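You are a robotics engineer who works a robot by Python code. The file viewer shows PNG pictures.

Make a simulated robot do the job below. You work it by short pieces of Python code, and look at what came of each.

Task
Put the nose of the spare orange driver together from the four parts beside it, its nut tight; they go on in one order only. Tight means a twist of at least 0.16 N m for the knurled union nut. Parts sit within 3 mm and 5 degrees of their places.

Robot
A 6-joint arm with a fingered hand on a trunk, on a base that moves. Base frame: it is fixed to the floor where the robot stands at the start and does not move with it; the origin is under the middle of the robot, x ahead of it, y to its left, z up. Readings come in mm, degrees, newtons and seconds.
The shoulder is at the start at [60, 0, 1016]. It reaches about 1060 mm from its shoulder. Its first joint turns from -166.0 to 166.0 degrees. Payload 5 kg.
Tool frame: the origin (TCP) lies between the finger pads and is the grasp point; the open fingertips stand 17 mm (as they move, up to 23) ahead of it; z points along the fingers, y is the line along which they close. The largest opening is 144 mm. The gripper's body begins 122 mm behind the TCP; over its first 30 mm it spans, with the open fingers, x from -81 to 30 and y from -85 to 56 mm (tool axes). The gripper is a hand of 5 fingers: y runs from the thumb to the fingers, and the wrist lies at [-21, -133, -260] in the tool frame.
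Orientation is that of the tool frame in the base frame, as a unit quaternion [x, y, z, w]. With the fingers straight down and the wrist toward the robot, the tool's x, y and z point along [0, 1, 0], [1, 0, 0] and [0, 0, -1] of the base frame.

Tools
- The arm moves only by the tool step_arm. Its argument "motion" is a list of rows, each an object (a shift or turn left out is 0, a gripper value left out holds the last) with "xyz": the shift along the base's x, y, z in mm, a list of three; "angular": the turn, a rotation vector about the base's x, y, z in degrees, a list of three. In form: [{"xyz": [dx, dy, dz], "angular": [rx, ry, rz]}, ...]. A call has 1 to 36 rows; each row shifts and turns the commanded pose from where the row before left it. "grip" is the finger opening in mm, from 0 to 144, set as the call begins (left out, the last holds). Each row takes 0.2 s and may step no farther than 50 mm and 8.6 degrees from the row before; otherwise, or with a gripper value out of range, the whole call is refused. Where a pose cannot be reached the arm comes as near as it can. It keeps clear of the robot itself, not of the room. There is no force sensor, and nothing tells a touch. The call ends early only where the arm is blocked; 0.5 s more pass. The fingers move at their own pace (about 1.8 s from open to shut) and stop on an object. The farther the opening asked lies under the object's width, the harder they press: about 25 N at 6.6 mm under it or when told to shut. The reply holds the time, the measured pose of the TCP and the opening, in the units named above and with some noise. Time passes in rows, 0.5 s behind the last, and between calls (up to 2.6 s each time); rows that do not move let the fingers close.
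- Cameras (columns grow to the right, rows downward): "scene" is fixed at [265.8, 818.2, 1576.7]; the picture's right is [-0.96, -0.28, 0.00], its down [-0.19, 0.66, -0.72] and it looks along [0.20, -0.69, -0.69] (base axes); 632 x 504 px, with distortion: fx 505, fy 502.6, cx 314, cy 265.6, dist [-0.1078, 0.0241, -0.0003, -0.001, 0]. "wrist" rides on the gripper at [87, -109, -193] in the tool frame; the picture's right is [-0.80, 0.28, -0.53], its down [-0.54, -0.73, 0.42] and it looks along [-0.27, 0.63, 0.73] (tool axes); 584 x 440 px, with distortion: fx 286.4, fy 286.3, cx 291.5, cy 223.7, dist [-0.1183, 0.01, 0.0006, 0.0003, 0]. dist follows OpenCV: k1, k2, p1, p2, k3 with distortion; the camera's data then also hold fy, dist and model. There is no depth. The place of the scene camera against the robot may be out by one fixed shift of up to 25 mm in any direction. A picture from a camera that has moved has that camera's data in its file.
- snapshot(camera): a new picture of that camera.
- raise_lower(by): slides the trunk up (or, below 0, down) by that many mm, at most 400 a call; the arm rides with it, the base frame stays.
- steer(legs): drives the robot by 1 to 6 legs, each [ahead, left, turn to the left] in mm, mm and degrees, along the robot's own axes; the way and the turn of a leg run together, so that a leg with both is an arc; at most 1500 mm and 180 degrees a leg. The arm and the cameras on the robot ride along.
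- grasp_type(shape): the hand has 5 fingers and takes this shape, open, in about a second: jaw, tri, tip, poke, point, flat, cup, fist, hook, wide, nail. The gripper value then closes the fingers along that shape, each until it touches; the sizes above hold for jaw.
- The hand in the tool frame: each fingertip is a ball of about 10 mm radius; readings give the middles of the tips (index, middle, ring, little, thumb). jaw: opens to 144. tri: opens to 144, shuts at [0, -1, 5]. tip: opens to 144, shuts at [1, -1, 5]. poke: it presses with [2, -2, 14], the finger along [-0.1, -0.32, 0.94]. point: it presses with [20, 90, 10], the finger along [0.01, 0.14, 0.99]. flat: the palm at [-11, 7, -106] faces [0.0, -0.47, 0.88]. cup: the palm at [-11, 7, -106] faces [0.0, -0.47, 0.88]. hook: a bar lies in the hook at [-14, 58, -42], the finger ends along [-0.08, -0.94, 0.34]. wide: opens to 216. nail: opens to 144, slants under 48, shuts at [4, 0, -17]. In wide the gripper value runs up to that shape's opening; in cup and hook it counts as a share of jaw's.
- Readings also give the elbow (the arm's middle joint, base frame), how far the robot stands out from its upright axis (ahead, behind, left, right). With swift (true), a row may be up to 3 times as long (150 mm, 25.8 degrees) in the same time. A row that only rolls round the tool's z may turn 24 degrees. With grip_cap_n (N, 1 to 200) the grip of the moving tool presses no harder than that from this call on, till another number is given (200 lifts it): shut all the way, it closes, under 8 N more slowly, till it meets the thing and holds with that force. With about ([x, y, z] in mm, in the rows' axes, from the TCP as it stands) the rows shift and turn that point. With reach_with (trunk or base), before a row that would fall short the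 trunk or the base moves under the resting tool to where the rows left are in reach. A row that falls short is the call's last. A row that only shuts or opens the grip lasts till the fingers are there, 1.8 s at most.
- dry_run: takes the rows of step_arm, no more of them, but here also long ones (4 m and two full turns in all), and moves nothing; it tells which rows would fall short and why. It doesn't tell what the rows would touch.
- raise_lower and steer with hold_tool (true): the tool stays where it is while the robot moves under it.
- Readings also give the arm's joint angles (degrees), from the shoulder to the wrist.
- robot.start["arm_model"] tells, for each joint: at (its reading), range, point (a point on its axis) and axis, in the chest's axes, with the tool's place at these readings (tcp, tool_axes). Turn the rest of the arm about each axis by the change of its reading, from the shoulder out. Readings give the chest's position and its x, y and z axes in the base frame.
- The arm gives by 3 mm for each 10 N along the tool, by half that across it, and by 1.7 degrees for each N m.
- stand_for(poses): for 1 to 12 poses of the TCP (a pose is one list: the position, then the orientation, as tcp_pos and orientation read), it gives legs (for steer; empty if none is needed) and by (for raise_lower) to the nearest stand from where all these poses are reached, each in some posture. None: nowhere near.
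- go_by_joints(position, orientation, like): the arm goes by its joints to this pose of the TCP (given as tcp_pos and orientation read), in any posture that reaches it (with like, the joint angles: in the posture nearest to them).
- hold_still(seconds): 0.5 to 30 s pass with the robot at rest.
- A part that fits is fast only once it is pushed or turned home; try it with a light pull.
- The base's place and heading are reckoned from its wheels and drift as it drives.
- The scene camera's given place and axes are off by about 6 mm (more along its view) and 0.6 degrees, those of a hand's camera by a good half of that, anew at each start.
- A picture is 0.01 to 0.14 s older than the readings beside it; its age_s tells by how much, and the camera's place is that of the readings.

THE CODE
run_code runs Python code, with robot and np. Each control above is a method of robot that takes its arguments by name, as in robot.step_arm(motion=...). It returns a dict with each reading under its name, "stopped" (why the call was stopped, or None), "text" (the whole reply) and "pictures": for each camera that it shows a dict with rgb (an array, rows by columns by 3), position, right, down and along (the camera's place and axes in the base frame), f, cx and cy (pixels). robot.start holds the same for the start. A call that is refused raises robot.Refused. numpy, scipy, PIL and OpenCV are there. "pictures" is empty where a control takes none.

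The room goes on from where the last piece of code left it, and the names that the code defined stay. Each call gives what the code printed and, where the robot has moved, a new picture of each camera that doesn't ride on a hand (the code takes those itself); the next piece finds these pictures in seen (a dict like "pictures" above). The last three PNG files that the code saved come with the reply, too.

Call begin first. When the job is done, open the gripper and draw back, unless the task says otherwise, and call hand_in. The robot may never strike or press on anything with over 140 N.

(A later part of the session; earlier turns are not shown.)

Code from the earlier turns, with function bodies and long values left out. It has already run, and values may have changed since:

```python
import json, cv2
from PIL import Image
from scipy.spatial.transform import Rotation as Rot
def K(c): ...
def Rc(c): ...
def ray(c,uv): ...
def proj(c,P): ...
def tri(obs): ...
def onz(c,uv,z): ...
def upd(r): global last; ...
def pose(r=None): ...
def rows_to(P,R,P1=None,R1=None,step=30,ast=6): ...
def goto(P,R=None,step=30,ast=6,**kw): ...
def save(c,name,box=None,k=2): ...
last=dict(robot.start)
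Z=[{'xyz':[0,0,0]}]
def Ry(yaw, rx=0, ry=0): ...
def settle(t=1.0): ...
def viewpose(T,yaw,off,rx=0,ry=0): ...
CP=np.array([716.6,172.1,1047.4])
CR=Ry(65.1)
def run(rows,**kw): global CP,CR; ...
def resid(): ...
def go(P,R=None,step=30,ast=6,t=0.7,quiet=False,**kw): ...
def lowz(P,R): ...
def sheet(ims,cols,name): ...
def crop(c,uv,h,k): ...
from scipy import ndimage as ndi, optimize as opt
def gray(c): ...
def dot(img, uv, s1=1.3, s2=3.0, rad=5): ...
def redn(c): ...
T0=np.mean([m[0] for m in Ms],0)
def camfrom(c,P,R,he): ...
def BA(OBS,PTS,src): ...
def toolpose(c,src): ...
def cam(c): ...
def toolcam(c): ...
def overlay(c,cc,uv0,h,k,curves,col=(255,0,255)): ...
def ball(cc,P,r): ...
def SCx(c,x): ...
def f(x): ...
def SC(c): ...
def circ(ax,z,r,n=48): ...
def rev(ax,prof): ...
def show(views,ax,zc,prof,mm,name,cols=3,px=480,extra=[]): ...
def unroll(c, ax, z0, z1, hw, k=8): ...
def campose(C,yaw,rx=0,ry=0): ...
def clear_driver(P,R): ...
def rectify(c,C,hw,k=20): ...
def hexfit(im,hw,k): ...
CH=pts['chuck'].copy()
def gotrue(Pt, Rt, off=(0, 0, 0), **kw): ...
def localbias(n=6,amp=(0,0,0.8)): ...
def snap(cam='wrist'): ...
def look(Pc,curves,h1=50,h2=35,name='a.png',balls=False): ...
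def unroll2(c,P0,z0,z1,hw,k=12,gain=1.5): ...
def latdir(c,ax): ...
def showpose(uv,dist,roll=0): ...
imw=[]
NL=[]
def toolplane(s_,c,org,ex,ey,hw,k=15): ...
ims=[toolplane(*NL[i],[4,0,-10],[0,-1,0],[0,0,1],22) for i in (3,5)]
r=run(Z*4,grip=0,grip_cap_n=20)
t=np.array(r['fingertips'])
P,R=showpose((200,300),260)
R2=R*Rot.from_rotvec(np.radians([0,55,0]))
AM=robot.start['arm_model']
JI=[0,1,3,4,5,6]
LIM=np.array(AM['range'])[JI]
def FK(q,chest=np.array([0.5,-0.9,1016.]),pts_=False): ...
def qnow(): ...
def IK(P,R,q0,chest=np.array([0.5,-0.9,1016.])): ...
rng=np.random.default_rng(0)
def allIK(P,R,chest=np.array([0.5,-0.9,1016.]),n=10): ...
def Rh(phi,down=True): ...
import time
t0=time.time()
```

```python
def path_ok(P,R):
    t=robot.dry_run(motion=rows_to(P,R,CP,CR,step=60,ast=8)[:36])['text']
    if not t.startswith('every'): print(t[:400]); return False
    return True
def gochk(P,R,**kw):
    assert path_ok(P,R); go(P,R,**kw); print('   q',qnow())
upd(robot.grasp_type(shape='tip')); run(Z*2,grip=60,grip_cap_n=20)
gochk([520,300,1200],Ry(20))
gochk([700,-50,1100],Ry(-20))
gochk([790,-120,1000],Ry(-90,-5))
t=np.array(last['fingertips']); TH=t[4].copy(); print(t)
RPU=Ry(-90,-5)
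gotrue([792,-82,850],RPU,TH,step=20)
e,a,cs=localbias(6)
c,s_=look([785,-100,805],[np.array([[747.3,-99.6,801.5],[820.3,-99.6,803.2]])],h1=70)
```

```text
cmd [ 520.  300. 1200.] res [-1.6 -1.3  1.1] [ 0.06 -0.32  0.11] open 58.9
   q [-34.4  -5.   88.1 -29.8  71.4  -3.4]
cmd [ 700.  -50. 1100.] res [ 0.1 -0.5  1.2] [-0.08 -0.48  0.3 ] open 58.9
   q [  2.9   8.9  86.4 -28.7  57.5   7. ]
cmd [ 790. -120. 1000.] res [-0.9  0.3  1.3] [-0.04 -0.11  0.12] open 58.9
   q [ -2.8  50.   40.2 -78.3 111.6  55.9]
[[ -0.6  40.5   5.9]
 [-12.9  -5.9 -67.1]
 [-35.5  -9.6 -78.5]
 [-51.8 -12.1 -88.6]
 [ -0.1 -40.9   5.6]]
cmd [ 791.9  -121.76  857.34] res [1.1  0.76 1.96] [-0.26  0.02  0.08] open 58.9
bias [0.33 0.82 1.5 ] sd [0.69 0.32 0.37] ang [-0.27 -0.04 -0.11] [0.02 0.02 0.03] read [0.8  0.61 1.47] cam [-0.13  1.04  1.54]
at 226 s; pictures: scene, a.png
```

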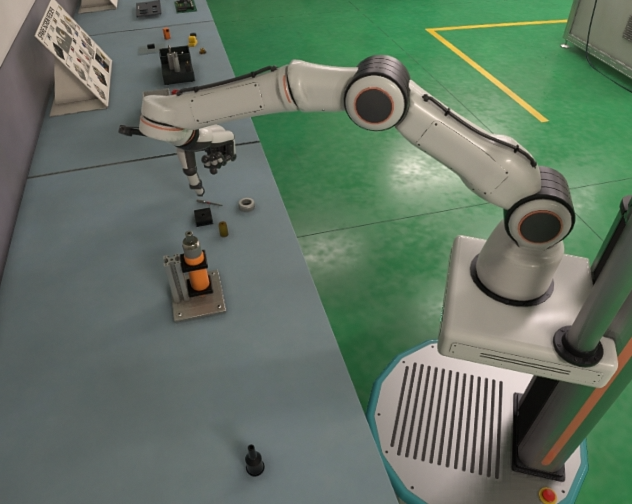

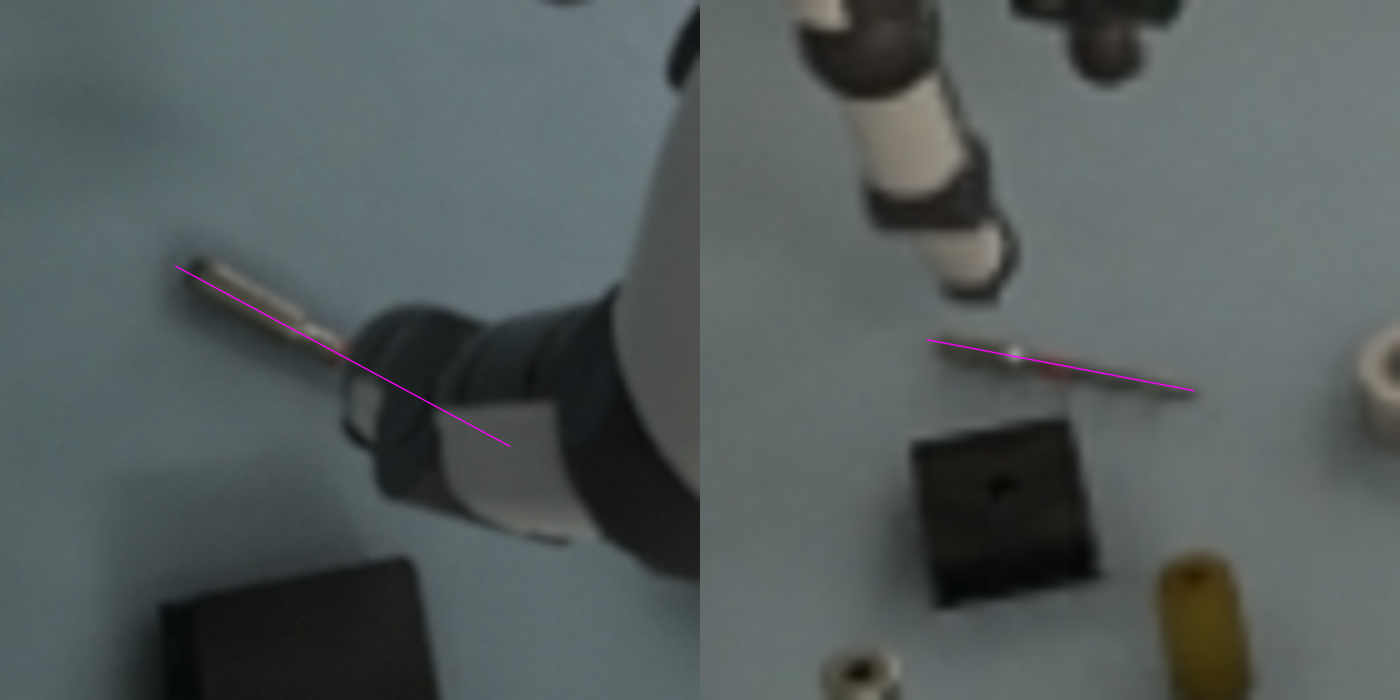

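```python
DP=e.copy(); DR=a
def meas():
    c=snap(); P1,_=toolpose(c,'read'); P2,_=toolpose(c,'cam'); return (P1+P2)/2-CP,c
gotrue([791.5,-82,816],RPU,TH,step=8)
for i in range(9):
    run([{'xyz':[0,0,-1.0]}]+Z); e_,c=meas(); t=np.array(last['fingertips'])
    zt=(CP+DP+(CR*DR).apply(TH))[2]
    print(round(zt,1),e_,t[4],last['opening'],qnow(),resid()[1])
    if e_[2]>DP[2]+1.6: break
```

```text
cmd [ 791.27 -123.08  823.64] res [-0.47  2.38  1.56] [-0.32 -0.06  0.23] open 58.9
815.0 [0.56 1.12 0.89] [ -0.1 -40.9   5.6] 58.9 [ -2.6  54.9  56.7 -70.3  90.1  80. ] [-0.32 -0.06  0.23]
814.0 [0.58 1.19 2.  ] [ -0.1 -40.9   5.6] 58.9 [ -2.6  54.9  56.7 -70.3  90.1  80. ] [-0.32 -0.06  0.23]
813.0 [0.38 1.21 1.58] [ -0.1 -40.9   5.6] 58.9 [ -2.7  55.   56.7 -70.3  90.   80.1] [-0.32 -0.06  0.23]
812.0 [-0.06  1.34  1.9 ] [ -0.1 -40.9   5.6] 58.9 [ -2.7  55.   56.7 -70.2  89.9  80.2] [-0.32 -0.06  0.23]
811.0 [0.02 1.46 2.68] [ -0.1 -40.9   5.6] 58.9 [ -2.6  55.   56.8 -70.1  89.9  80.3] [-0.32 -0.06  0.23]
810.0 [-0.13  0.66  3.23] [  0.4 -41.9   4. ] 60.7 [ -2.5  55.1  56.6 -69.9  89.7  80.2] [ 0.03 -0.06  0.34]
at 231 s; pictures: scene
```

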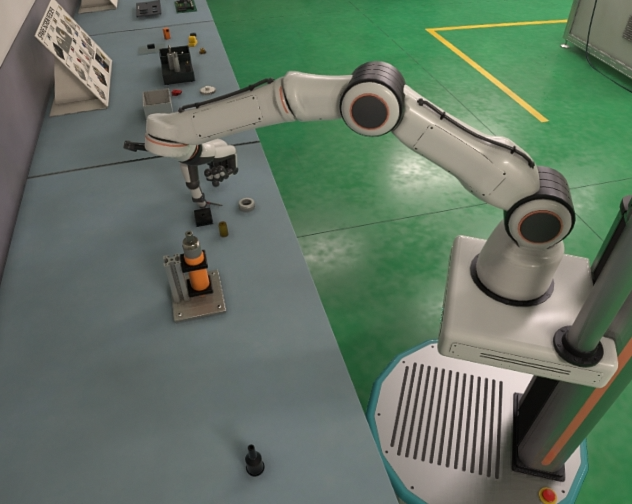

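```python
run([{'xyz':[0,0,3.5]}]+Z); run([{'xyz':[0,0,-1.2]}]+Z); print(meas()[0],last['fingertips'][4])
go(CP+[0,-26,0],step=2.5)
c,s_=look([785,-115,805],[np.array([[747.3,-99.6,801.5],[820.3,-99.6,803.2]])],h1=70)
print(last['fingertips'][4])
```

```text
[0.02 1.26 0.98] [-0.1, -41.2, 5.6]
cmd [ 791.27 -149.08  819.94] res [0.13 1.18 1.96] [-0.32 -0.05  0.34] open 61.1
[-0.2, -41.8, 4.1]
at 236 s; pictures: scene, a.png
```

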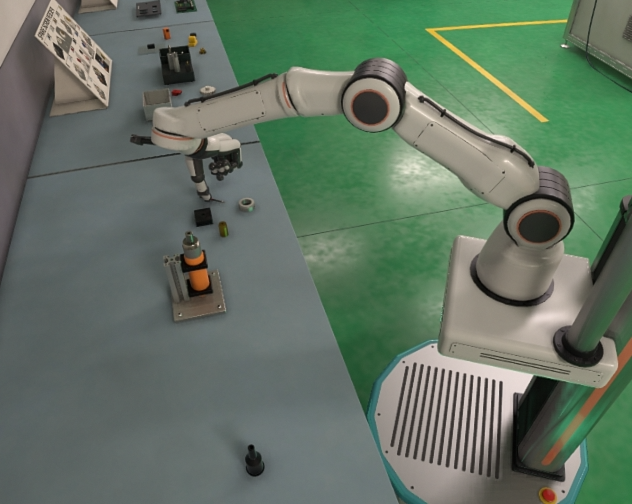

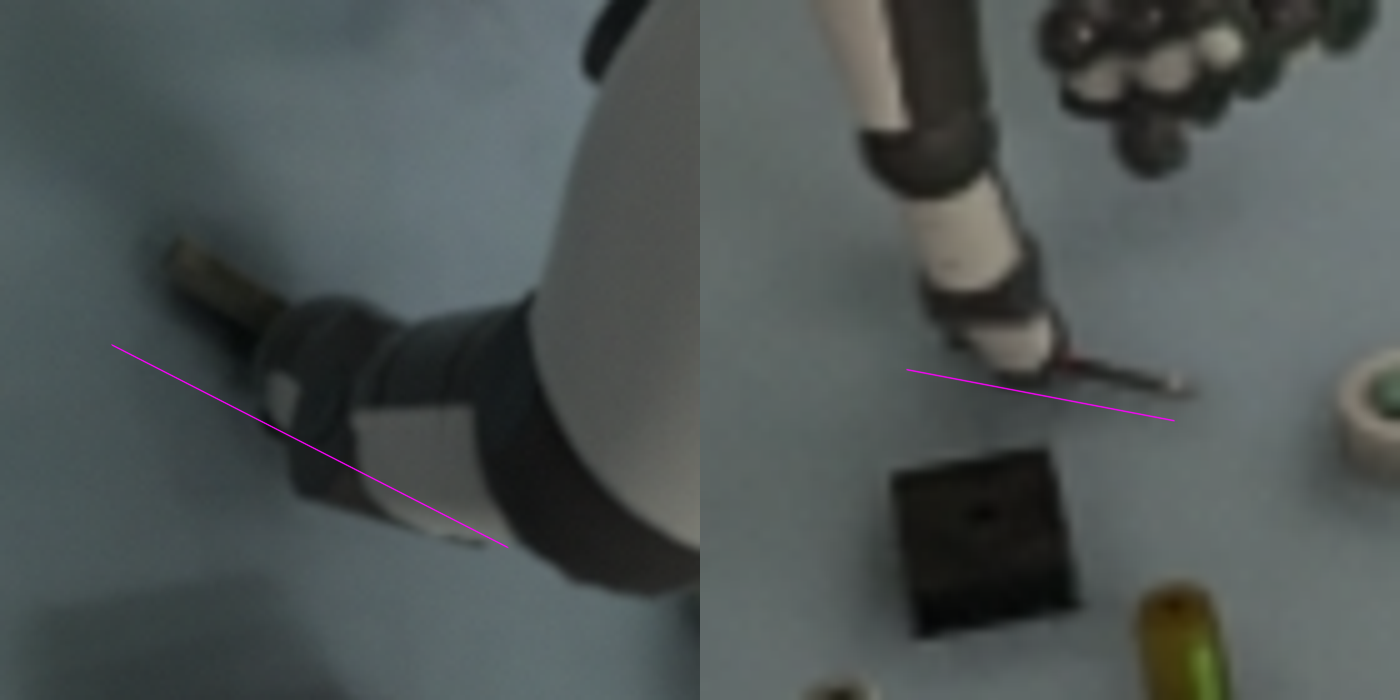

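```python
go(CP+[0,3,0.3],step=2); go(CP+[-5,0,0],step=2.5)
go(CP+[0,-28,0],step=2.5)
go(CP+[0,4,2],step=2); go(CP+[0,0,70],step=15)
go(CP+[-40,10,0],step=15)
VB=[snap()]; s_=snap('scene')
ims=[np.clip(rectify(x,np.array([780,-115,803.]),70,5)*1.5,0,255).astype(np.uint8) for x in VB+[s_]]
sheet(ims,2,'a.png')
```

```text
cmd [ 791.27 -146.08  820.24] res [-0.07 -0.42  1.46] [-0.32 -0.05  0.34] open 59.3
cmd [ 786.27 -146.08  820.24] res [-0.97 -0.82  2.86] [-0.32 -0.05  0.34] open 59.3
cmd [ 786.27 -174.08  820.24] res [-0.57 -0.02  1.36] [-0.2  -0.06  0.23] open 59.3
cmd [ 786.27 -170.08  822.24] res [ 0.03 -0.22  2.16] [-0.2  -0.06  0.23] open 59.3
cmd [ 786.27 -170.08  892.24] res [0.63 0.28 1.26] [-0.2  -0.06  0.23] open 59.3
cmd [ 746.27 -160.08  892.24] res [-0.77 -0.62  2.66] [-0.2  -0.06  0.23] open 59.3
at 248 s; pictures: scene, a.png
```

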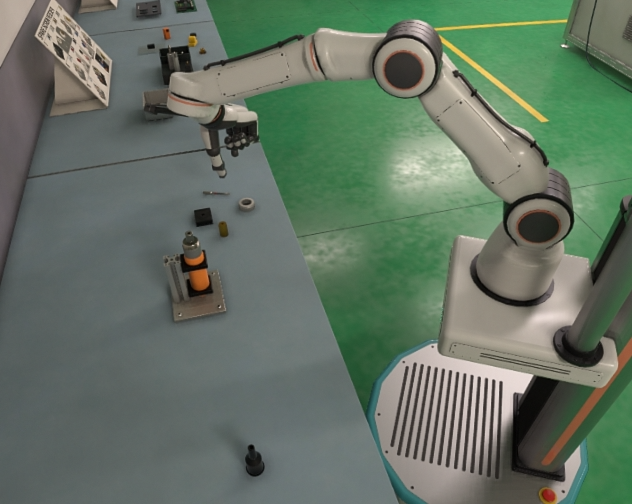

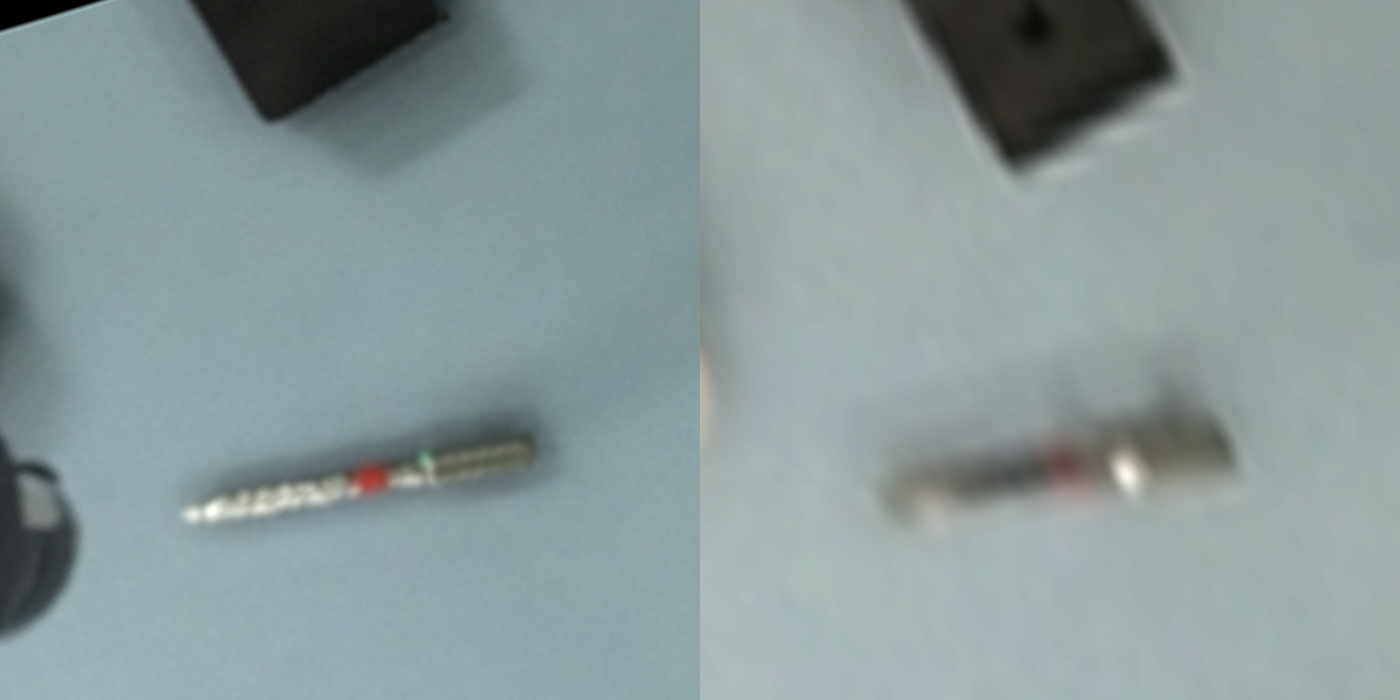

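```python
BE=np.array([817.2,-135.0,803.9]); BT=np.array([746.4,-148.4,802.0]); ub=(BT-BE)/np.linalg.norm(BT-BE)
upd(robot.grasp_type(shape='nail')); run(Z*3,grip=15,grip_cap_n=5); print(last['fingertips'],last['opening'])
RN=Ry(-79.3,-1.0); NP=np.array([3.6,-0.4,-6.3]); G=BE+ub*43
gotrue([G[0],G[1],860],RN,NP,step=15)
gotrue([G[0],G[1],812],RN,NP,step=8)
e,a,cs=localbias(6)
c,s_=look(G,[np.array([BE,BT])],h1=60)
for c in cs: c['DP']=e; c['DR']=a
im=np.mean([rectify(x,np.r_[G[:2],803.2],50,8) for x in cs],0)
Image.fromarray(np.clip(im*1.6,0,255).astype(np.uint8)).save('b.png'); print(G)
```

```text
[[4.0, 18.8, -15.6], [-11.9, -5.4, -66.5], [-34.7, -10.2, -79.2], [-50.6, -10.3, -87.5], [3.0, -18.6, -17.5]] 16.1
cmd [ 771.19 -144.98  852.2 ] res [-0.69 -0.62  2.6 ] [-0.3  -0.15 -0.03] open 16.1
cmd [ 771.19 -144.98  804.2 ] res [-1.99 -1.02  2.2 ] [-0.31 -0.04 -0.15] open 16.1
bias [-0.28 -0.1   1.9 ] sd [0.84 0.57 0.58] ang [-0.38  0.    0.13] [0.07 0.04 0.07] read [-0.2 -0.2  2.2] cam [-0.36 -0.01  1.61]
[ 774.96 -142.99  802.77]
at 259 s; pictures: scene, a.png, b.png
```

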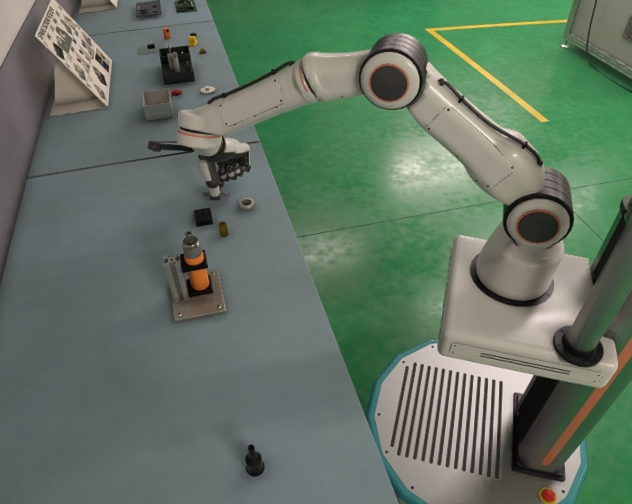

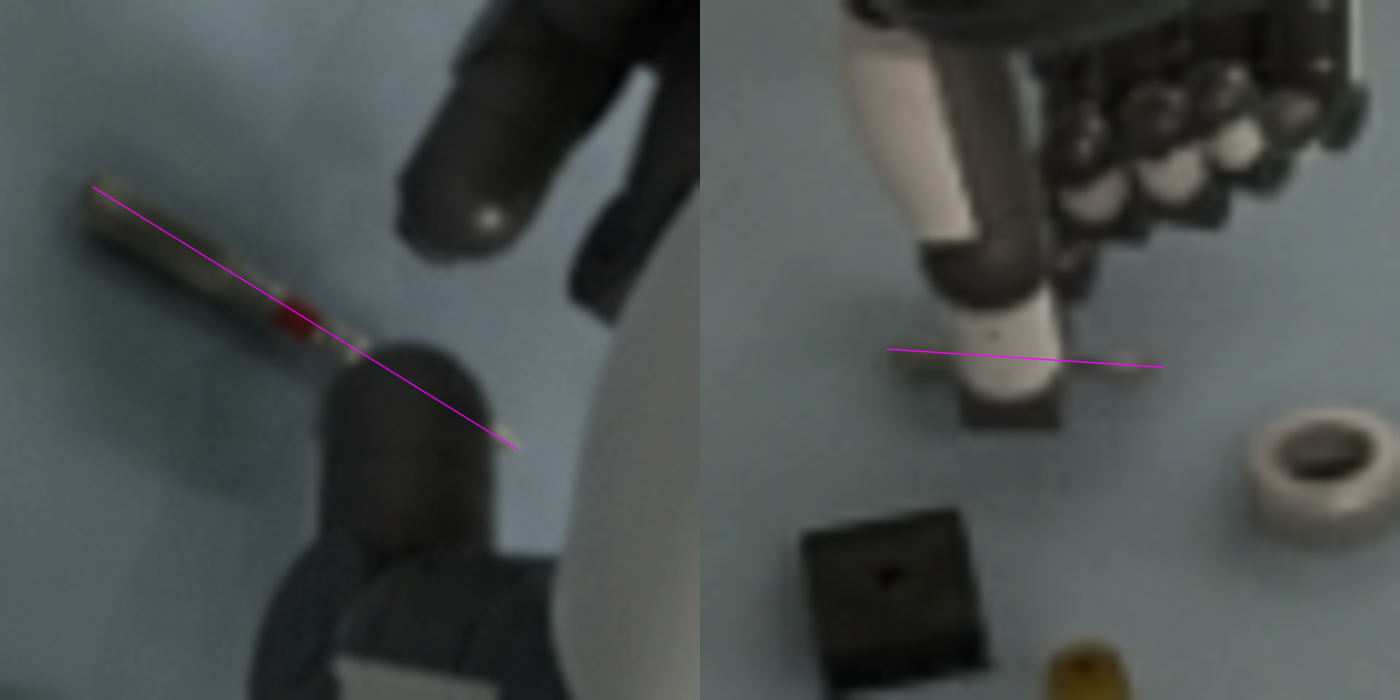

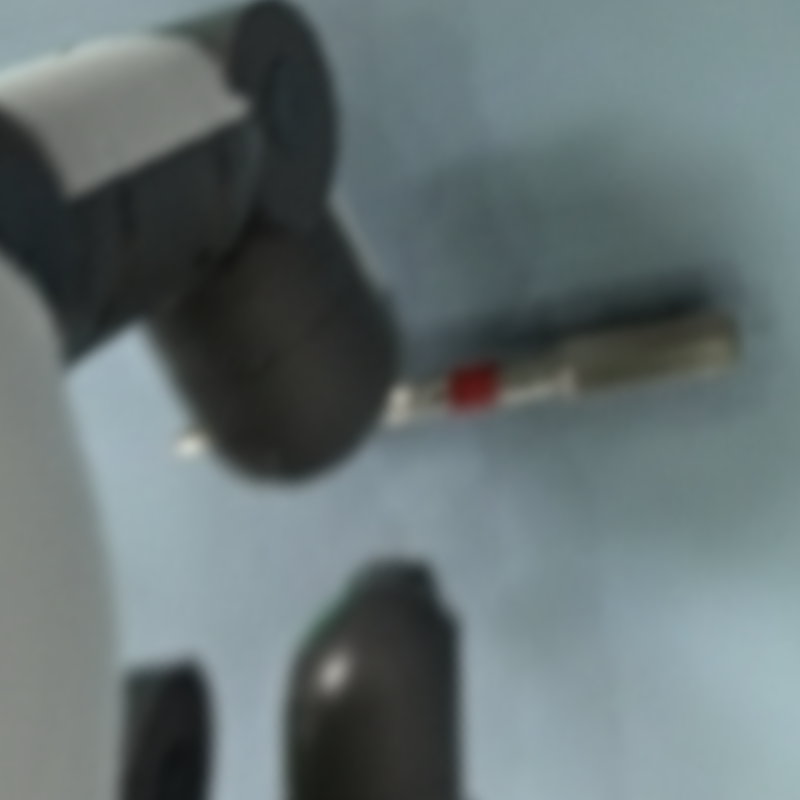

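```python
DP=e.copy(); DR=a
gotrue([G[0],G[1],804.5],RN,NP,step=2.5)
for i in range(7):
    run([{'xyz':[0,0,-0.8]}]+Z); e_,c=meas(); t=np.array(last['fingertips'])
    zt=(CP+DP+(CR*DR).apply(NP))[2]
    print(round(zt,1),e_,t[0],t[4],last['opening'],resid()[1])
    if e_[2]>DP[2]+1.3 or zt<800.0: break
c,s_=look(G,[np.array([BE,BT])],h1=60)
```

```text
cmd [ 771.8  -144.06  796.3 ] res [ 0.4  -1.04  1.5 ] [-0.51 -0.22  0.08] open 16.1
803.7 [ 1.14 -0.25  1.45] [  4.   18.8 -15.6] [  3.  -18.6 -17.5] 16.1 [-0.51 -0.22  0.08]
802.9 [ 1.04 -0.35  2.25] [  4.   18.8 -15.6] [  3.  -18.6 -17.5] 16.1 [-0.51 -0.22  0.08]
802.1 [-0.57  0.07  1.72] [  4.   18.8 -15.6] [  3.  -18.6 -17.5] 16.1 [-0.51 -0.22  0.08]
801.3 [-0.11 -0.55  1.13] [  4.   18.8 -15.6] [  3.  -18.6 -17.5] 16.1 [-0.51 -0.22  0.08]
800.5 [-0.11 -0.72  1.42] [  4.   18.8 -15.6] [  3.  -18.6 -17.5] 16.2 [-0.51 -0.22  0.08]
799.7 [-0.08 -0.74  2.23] [  4.   18.8 -15.6] [  3.  -18.6 -17.5] 16.1 [-0.62 -0.23  0.08]
at 264 s; pictures: scene, a.png
```

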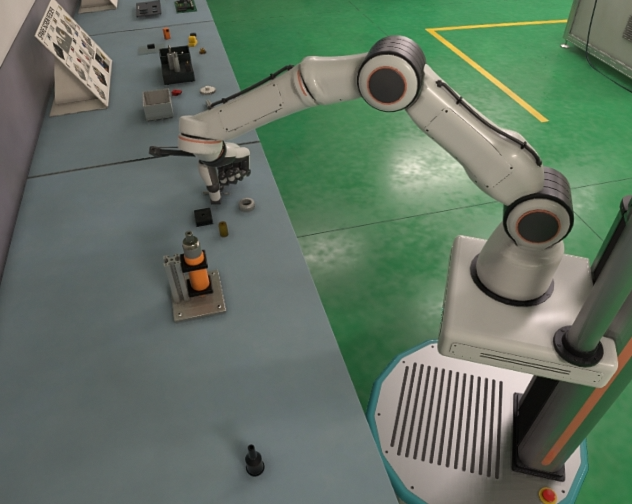

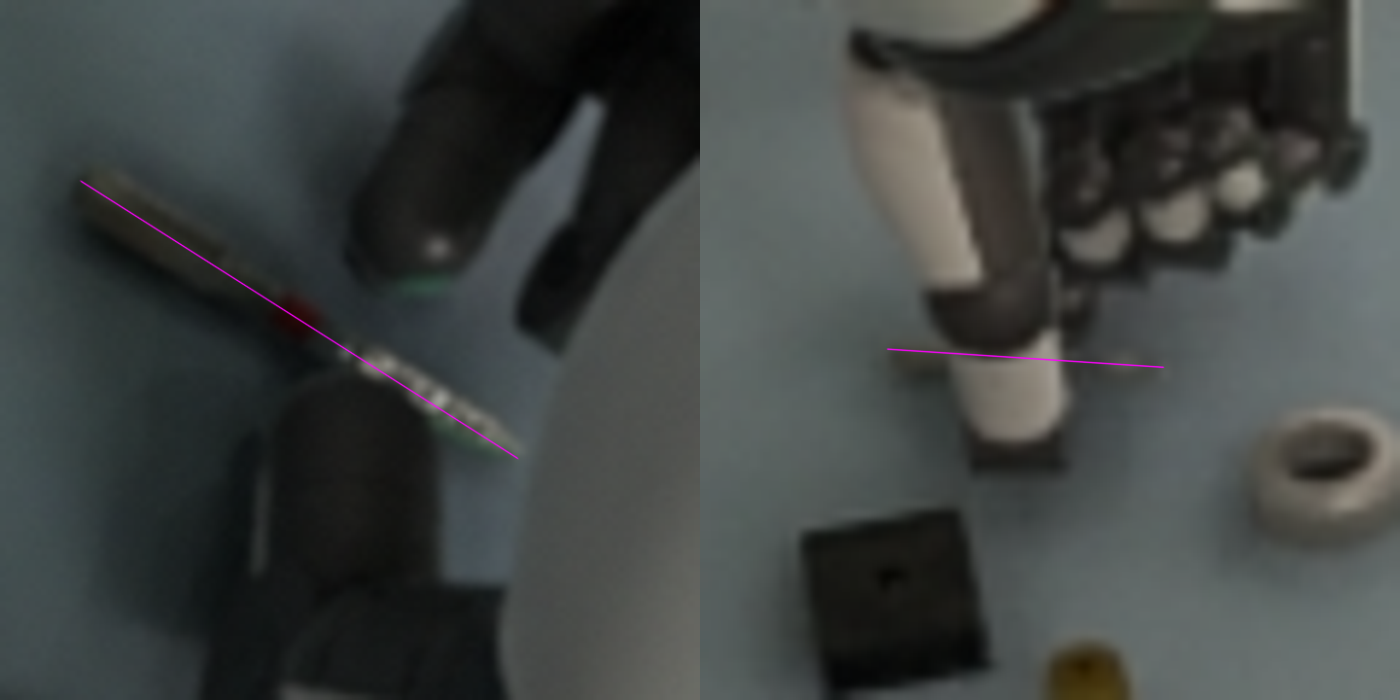

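```python
t0_=np.array(last['fingertips'])
for i in range(4):
    run([{'xyz':[0,0,-0.6]}]+Z); e_,c=meas(); t=np.array(last['fingertips'])
    zt=(CP+DP+(CR*DR).apply(NP))[2]
    print(round(zt,1),e_,t[0],t[4],last['opening'],resid()[1])
    if e_[2]>DP[2]+1.0 or np.abs(t-t0_).max()>0.25: break
```

```text
799.1 [ 0.12 -0.85  3.03] [  4.   18.8 -15.6] [  3.  -18.6 -17.5] 15.7 [-0.61 -0.35  0.08]
at 265 s; pictures: scene
```

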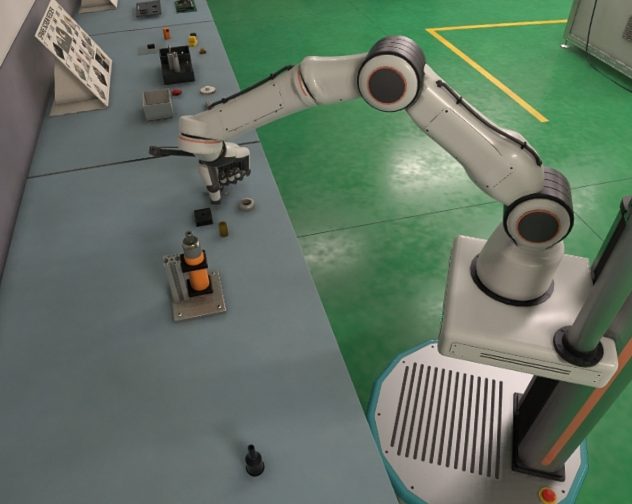

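```python
r=run(Z*8,grip=0,grip_cap_n=5); t=np.array(r['fingertips']); print(r['opening'],t[0],t[4],np.linalg.norm(t[0]-t[4]).round(1),resid())
c,s_=look(G,[np.array([BE,BT])],h1=60)
settle(1.0); t=np.array(last['fingertips']); print(last['opening'],t[0],t[4],np.linalg.norm(t[0]-t[4]).round(1),resid())
```

```text
0.0 [  5.5   7.9 -15.9] [  2.4 -11.2 -18.1] 19.5 (array([-0.  , -0.24,  1.8 ]), array([-0.06, -0.07,  0.08]))
0.0 [  5.5   7.9 -15.9] [  2.4 -11.2 -18.1] 19.5 (array([-0.  , -0.24,  1.8 ]), array([-0.06, -0.07,  0.08]))
at 268 s; pictures: scene, a.png
```

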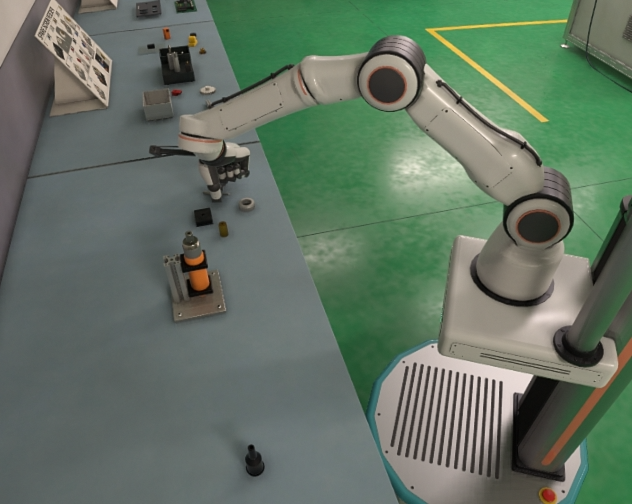

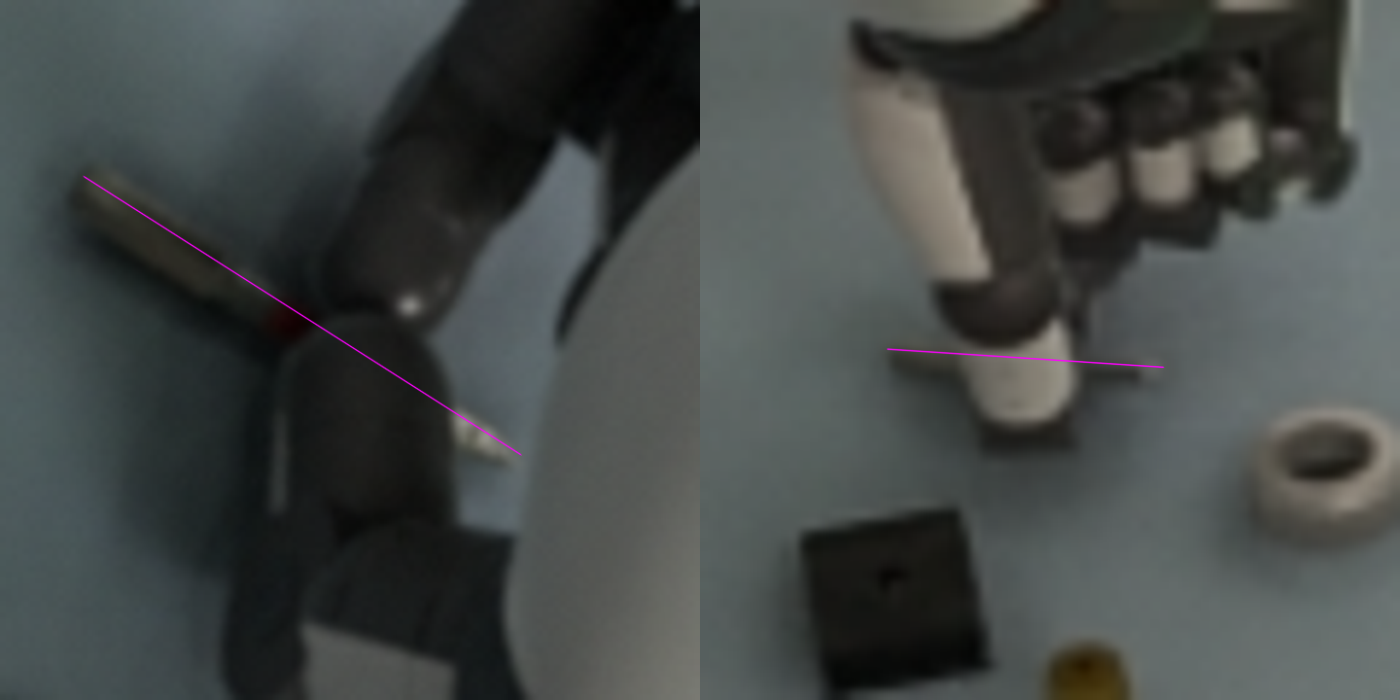

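```python
def tips():
    t=np.array(last['fingertips']); return last['opening'],t[0],t[4],np.linalg.norm(t[0]-t[4]).round(1)
h0=snap()
go(CP+[0,0,7],step=2); h1_=snap(); print(tips())
settle(8); h2_=snap(); print(tips())
sheet([np.clip(crop(x,(285,270),50,5)*1.8,0,255).astype(np.uint8) for x in (h0,h1_,h2_)],3,'a.png')
```

```text
cmd [ 771.8  -144.06  797.9 ] res [-0.4  -1.24  1.9 ] [-0.06 -0.07  0.08] open 0.0
(0.0, array([  5.5,   7.9, -15.9]), array([  2.4, -11.2, -18.1]), np.float64(19.5))
(0.0, array([  5.5,   7.9, -15.9]), array([  2.9, -10. , -17.8]), np.float64(18.2))
at 278 s; pictures: scene, a.png
```

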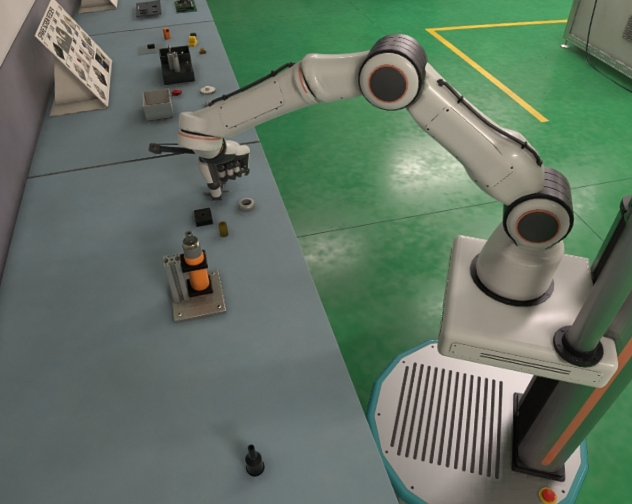

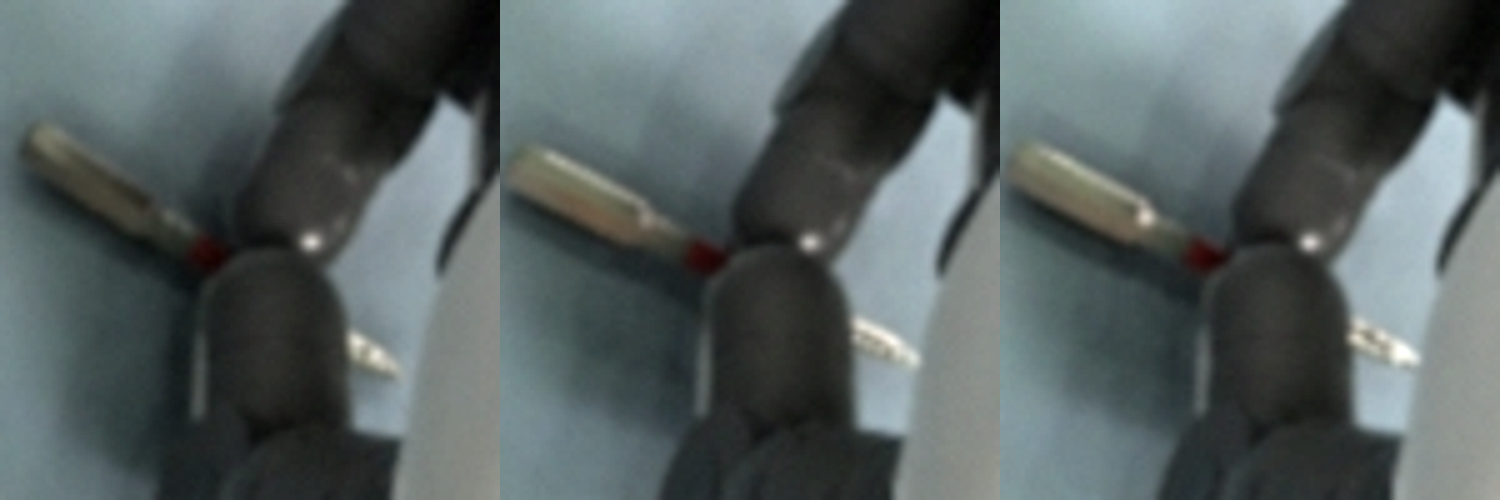

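```python
go(CP+[0,0,-6.5],step=1.5); h0=snap(); print(tips())
run(Z*4,grip=0,grip_cap_n=10); h1_=snap(); print(tips(),resid())
run(Z*4,grip=0,grip_cap_n=16); h2_=snap(); print(tips(),resid())
go(CP+[0,0,6.5],step=1.5); h3_=snap(); print(tips())
settle(5); h4_=snap(); print(tips())
sheet([np.clip(crop(x,(285,270),55,4)*1.8,0,255).astype(np.uint8) for x in (h0,h1_,h2_,h3_,h4_)],3,'a.png')
```

```text
cmd [ 771.8  -144.06  791.4 ] res [ 0.1  -0.54  1.7 ] [-0.06 -0.07  0.08] open 0.0
(0.0, array([  5.5,   7.9, -15.9]), array([  4.5, -10. , -18.3]), np.float64(18.1))
(0.0, array([  4.5,   7.2, -16.2]), array([  4.4, -10.8, -18.3]), np.float64(18.1)) (array([ 0.1 , -0.64,  1.6 ]), array([-0.06, -0.07,  0.08]))
(0.0, array([  4.5,   7.2, -16.2]), array([  2.7, -11.4, -17.8]), np.float64(18.8)) (array([ 0.2 , -0.54,  1.8 ]), array([-0.06, -0.07,  0.08]))
cmd [ 771.8  -144.06  797.9 ] res [-0.4   0.26  1.  ] [-0.06 -0.07  0.08] open 0.0
(0.0, array([  4.8,   6. , -15.6]), array([  4.2,  -9.9, -17.5]), np.float64(16.0))
(0.0, array([  6.2,   5.5, -16. ]), array([  3. , -10.5, -17.7]), np.float64(16.4))
at 289 s; pictures: scene, a.png
```

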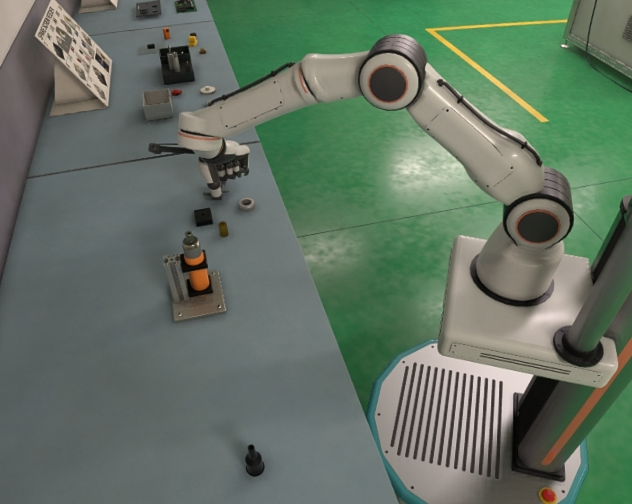

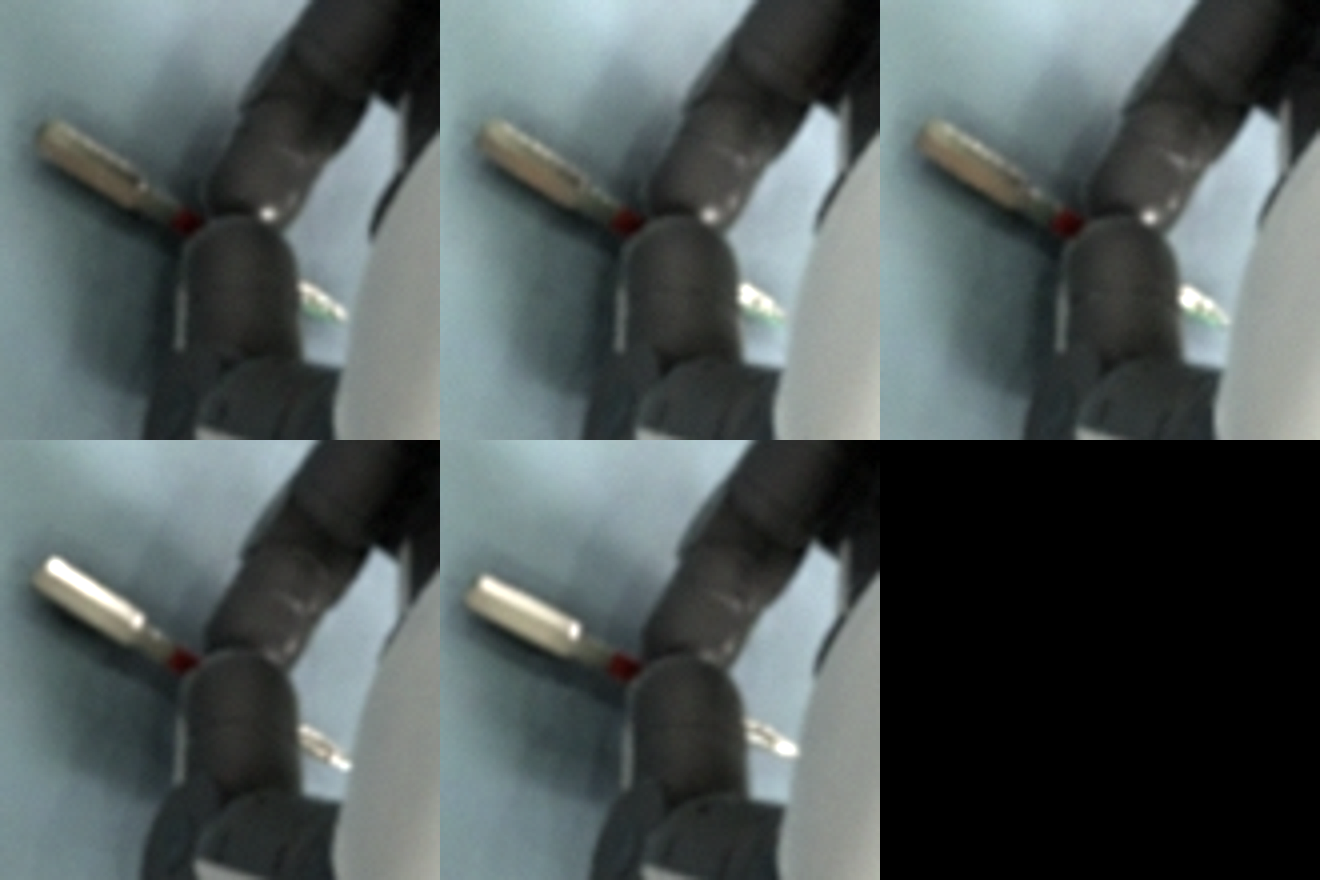

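```python
go(CP+[0,0,6],step=1.5); H=[snap()]; print(tips())
for i in range(2):
    settle(3); H.append(snap()); print(tips())
s_=snap('scene')
sheet([np.clip(crop(x,(285,270),55,4)*1.8,0,255).astype(np.uint8) for x in [h4_]+H]+[crop(s_,(216,192),22,10)],3,'a.png')
```

```text
cmd [ 771.8  -144.06  803.9 ] res [-0.6   0.26  1.8 ] [-0.06 -0.07  0.08] open 0.0
(0.0, array([  6.2,   5.5, -16. ]), array([  1.7,  -9.3, -18.1]), np.float64(15.6))
(0.0, array([  6.2,   5.5, -16. ]), array([  2.7,  -8.8, -18.2]), np.float64(14.9))
(0.0, array([  6.2,   5.5, -16. ]), array([  3.4,  -9.3, -17.1]), np.float64(15.1))
at 297 s; pictures: scene, a.png
```

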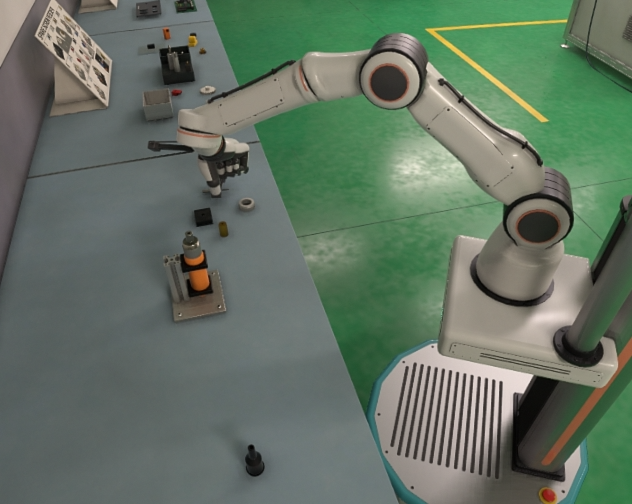

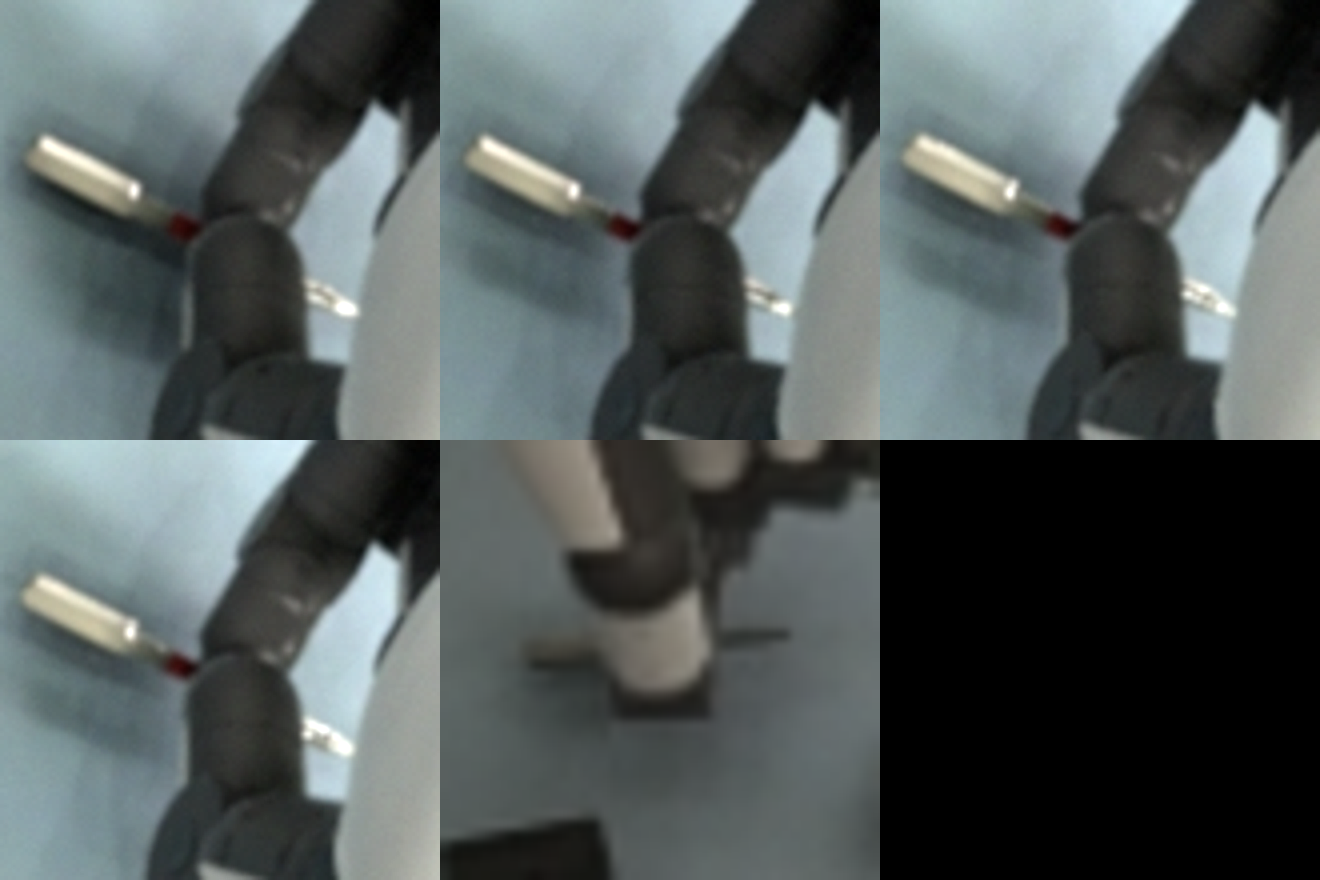

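```python
def ringpx(c,uv=(275,272),rad=8):
    a=c['rgb'].astype(float); m=np.clip(a[...,0]-1.5*np.maximum(a[...,1],a[...,2])-3,0,None)
    u,v=uv; s=m[v-rad:v+rad+1,u-rad:u+rad+1]; y,x=ndi.center_of_mass(s); return np.array([u-rad+x,v-rad+y]),round(s.sum())
for x in [h0,h2_,h3_,h4_]+H: print(ringpx(x))
# plan: pitch about the tool y until x points down
Rt=CR*DR
q=qnow()
way=[]
for th,z,xy in [(0,815,(772,-144)),(20,830,(772,-144)),(45,870,(772,-144)),(70,940,(772,-144)),(84,1000,(772,-144))]:
    R=Rt*Rot.from_rotvec(np.radians([0,-th,0])); q,e_=IK(np.r_[xy,z],R,q); print(th,R.apply([1,0,0]),R.apply([0,0,1]),q.round(),round(e_,1))
```

```text
(array([276.13, 270.06]), 154)
(array([276.27, 270.48]), 260)
(array([274.97, 269.91]), 181)
(array([275.27, 271.43]), 250)
(array([275.41, 271.53]), 172)
(array([274.35, 271.07]), 166)
(array([274.45, 271.08]), 177)
0 [ 0.98  0.19 -0.  ] [ 0.   -0.02 -1.  ] [  1.  47.  71. -63.  72.  80.] 0.0
20 [ 0.92  0.17 -0.34] [-0.33 -0.08 -0.94] [ -0.  68.  31. -77. 112.  39.] 0.0
45 [ 0.7   0.12 -0.71] [-0.69 -0.14 -0.71] [  -2.   79.   12. -105.  141.    1.] 65.7
70 [ 0.34  0.05 -0.94] [-0.92 -0.18 -0.34] [  -5.   80.   12. -141.  164.  -41.] 124.3
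84 [ 0.11  0.   -0.99] [-0.98 -0.19 -0.1 ] [  -6.   80.   14. -155.  164.  -59.] 145.5
at 297 s; pictures: none, as the robot has not moved
```

```python
from scipy.spatial.transform import Slerp
HB=np.array([[x,y,z] for x in(-82,34) for y in(-78,91) for z in(-184,-60)]+[[87+25,-109,-193],[87,-134,-193],[87,-109,-220],[110,-130,-210],[30,-133,-260],[-70,-133,-260]])
def checkpath(Ps,Rs,q):
    for P,R in zip(Ps,Rs):
        q,e_=IK(P,R,q); W=R.apply(HB)+P
        print(P.round(),'g in tool',R.inv().apply([0,0,-1]),q.round(),round(e_,1),'low',W[:,2].min().round(),'cam',(R.apply(T0)+P).round(),'wrist',(R.apply([-21,-133,-260])+P).round())
    return q
Rend=Rh(61.5); sl=Slerp([0,1],Rot.concatenate([Rt,Rend])); print(np.degrees((Rend*Rt.inv()).magnitude()))
ss=np.linspace(0,1,9)
Ps=[np.array([772,-144,870])*(1-s)+s*np.array([760,-40,1020]) for s in ss]
q=checkpath(Ps,[sl(s) for s in ss],qnow())
q=checkpath([np.array([720,80,1060.]),CH+[0,0,90],CH+[0,0,25]],[Rend]*3,q)
q=checkpath([CH+[0,0,45]]*4,[Rh(p_) for p_ in (45,30,15,0)],q)
```

```text
145.35890187551536
[ 772. -144.  870.] g in tool [ 0.   -0.02  1.  ] [  1.  43.  69. -63.  77.  74.] 0.0 low 929.0 cam [ 837.  -17. 1060.] wrist [ 726.  -13. 1128.]
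[ 770. -131.  889.] g in tool [0.12 0.18 0.98] [  4.  56.  42. -61. 107.  54.] 0.0 low 927.0 cam [ 884.  -61. 1086.] wrist [ 784.  -48. 1169.]
[ 769. -118.  908.] g in tool [0.27 0.34 0.9 ] [  7.  70.  12. -73. 144.  31.] 22.8 low 921.0 cam [ 917. -113. 1094.] wrist [ 833.  -98. 1193.]
[ 768. -105.  926.] g in tool [0.44 0.45 0.78] [ 11.  70.  12. -77. 164.  23.] 55.9 low 917.0 cam [ 933. -166. 1086.] wrist [ 866. -156. 1197.]
[766. -92. 945.] g in tool [0.61 0.48 0.62] [ 15.  65.  23. -61. 164.  35.] 79.9 low 918.0 cam [ 931. -216. 1064.] wrist [ 881. -215. 1184.]
[764. -79. 964.] g in tool [0.77 0.45 0.45] [ 19.  63.  30. -44. 164.  47.] 91.3 low 924.0 cam [ 910. -254. 1032.] wrist [ 876. -268. 1157.]
[763. -66. 982.] g in tool [0.89 0.35 0.28] [ 22.  63.  35. -27. 164.  61.] 86.0 low 937.0 cam [ 873. -276.  996.] wrist [ 851. -309. 1121.]
[ 762.  -53. 1001.] g in tool [0.97 0.2  0.12] [ 24.  64.  38. -10. 164.  74.] 63.1 low 938.0 cam [ 823. -279.  961.] wrist [ 809. -331. 1080.]
[ 760.  -40. 1020.] g in tool [ 1. -0.  0.] [ 26.  66.  41.   5. 164.  86.] 24.7 low 908.0 cam [ 764. -261.  932.] wrist [ 753. -332. 1041.]
[ 720.   80. 1060.] g in tool [1. 0. 0.] [ 18.  50.  64.  16. 151.  91.] 0.0 low 948.0 cam [ 724. -141.  972.] wrist [ 713. -212. 1081.]
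[ 665.  190. 1058.] g in tool [1. 0. 0.] [ 10.  37.  87.  31. 133.  96.] 0.0 low 946.0 cam [670. -31. 970.] wrist [ 658. -102. 1079.]
[665. 190. 993.] g in tool [1. 0. 0.] [ 10.  43.  88.  31. 130.  91.] 0.0 low 881.0 cam [670. -31. 905.] wrist [ 658. -102. 1014.]
[ 665.  190. 1013.] g in tool [1. 0. 0.] [ 10.  30. 106.  53. 111.  98.] 0.0 low 901.0 cam [607. -23. 925.] wrist [ 576.  -88. 1034.]
[ 665.  190. 1013.] g in tool [1. 0. 0.] [  7.  21. 120.  74.  96.  98.] 0.0 low 901.0 cam [554.  -1. 925.] wrist [ 507.  -55. 1034.]
[ 665.  190. 1013.] g in tool [ 1.  0. -0.] [  1.  14. 131.  98.  83.  95.] 0.0 low 901.0 cam [508.  35. 925.] wrist [ 449.   -6. 1034.]
[ 665.  190. 1013.] g in tool [1. 0. 0.] [-10.   9. 138. 128.  72.  86.] 0.0 low 901.0 cam [473.  81. 925.] wrist [ 405.   57. 1034.]
at 297 s; pictures: none, as the robot has not moved
```

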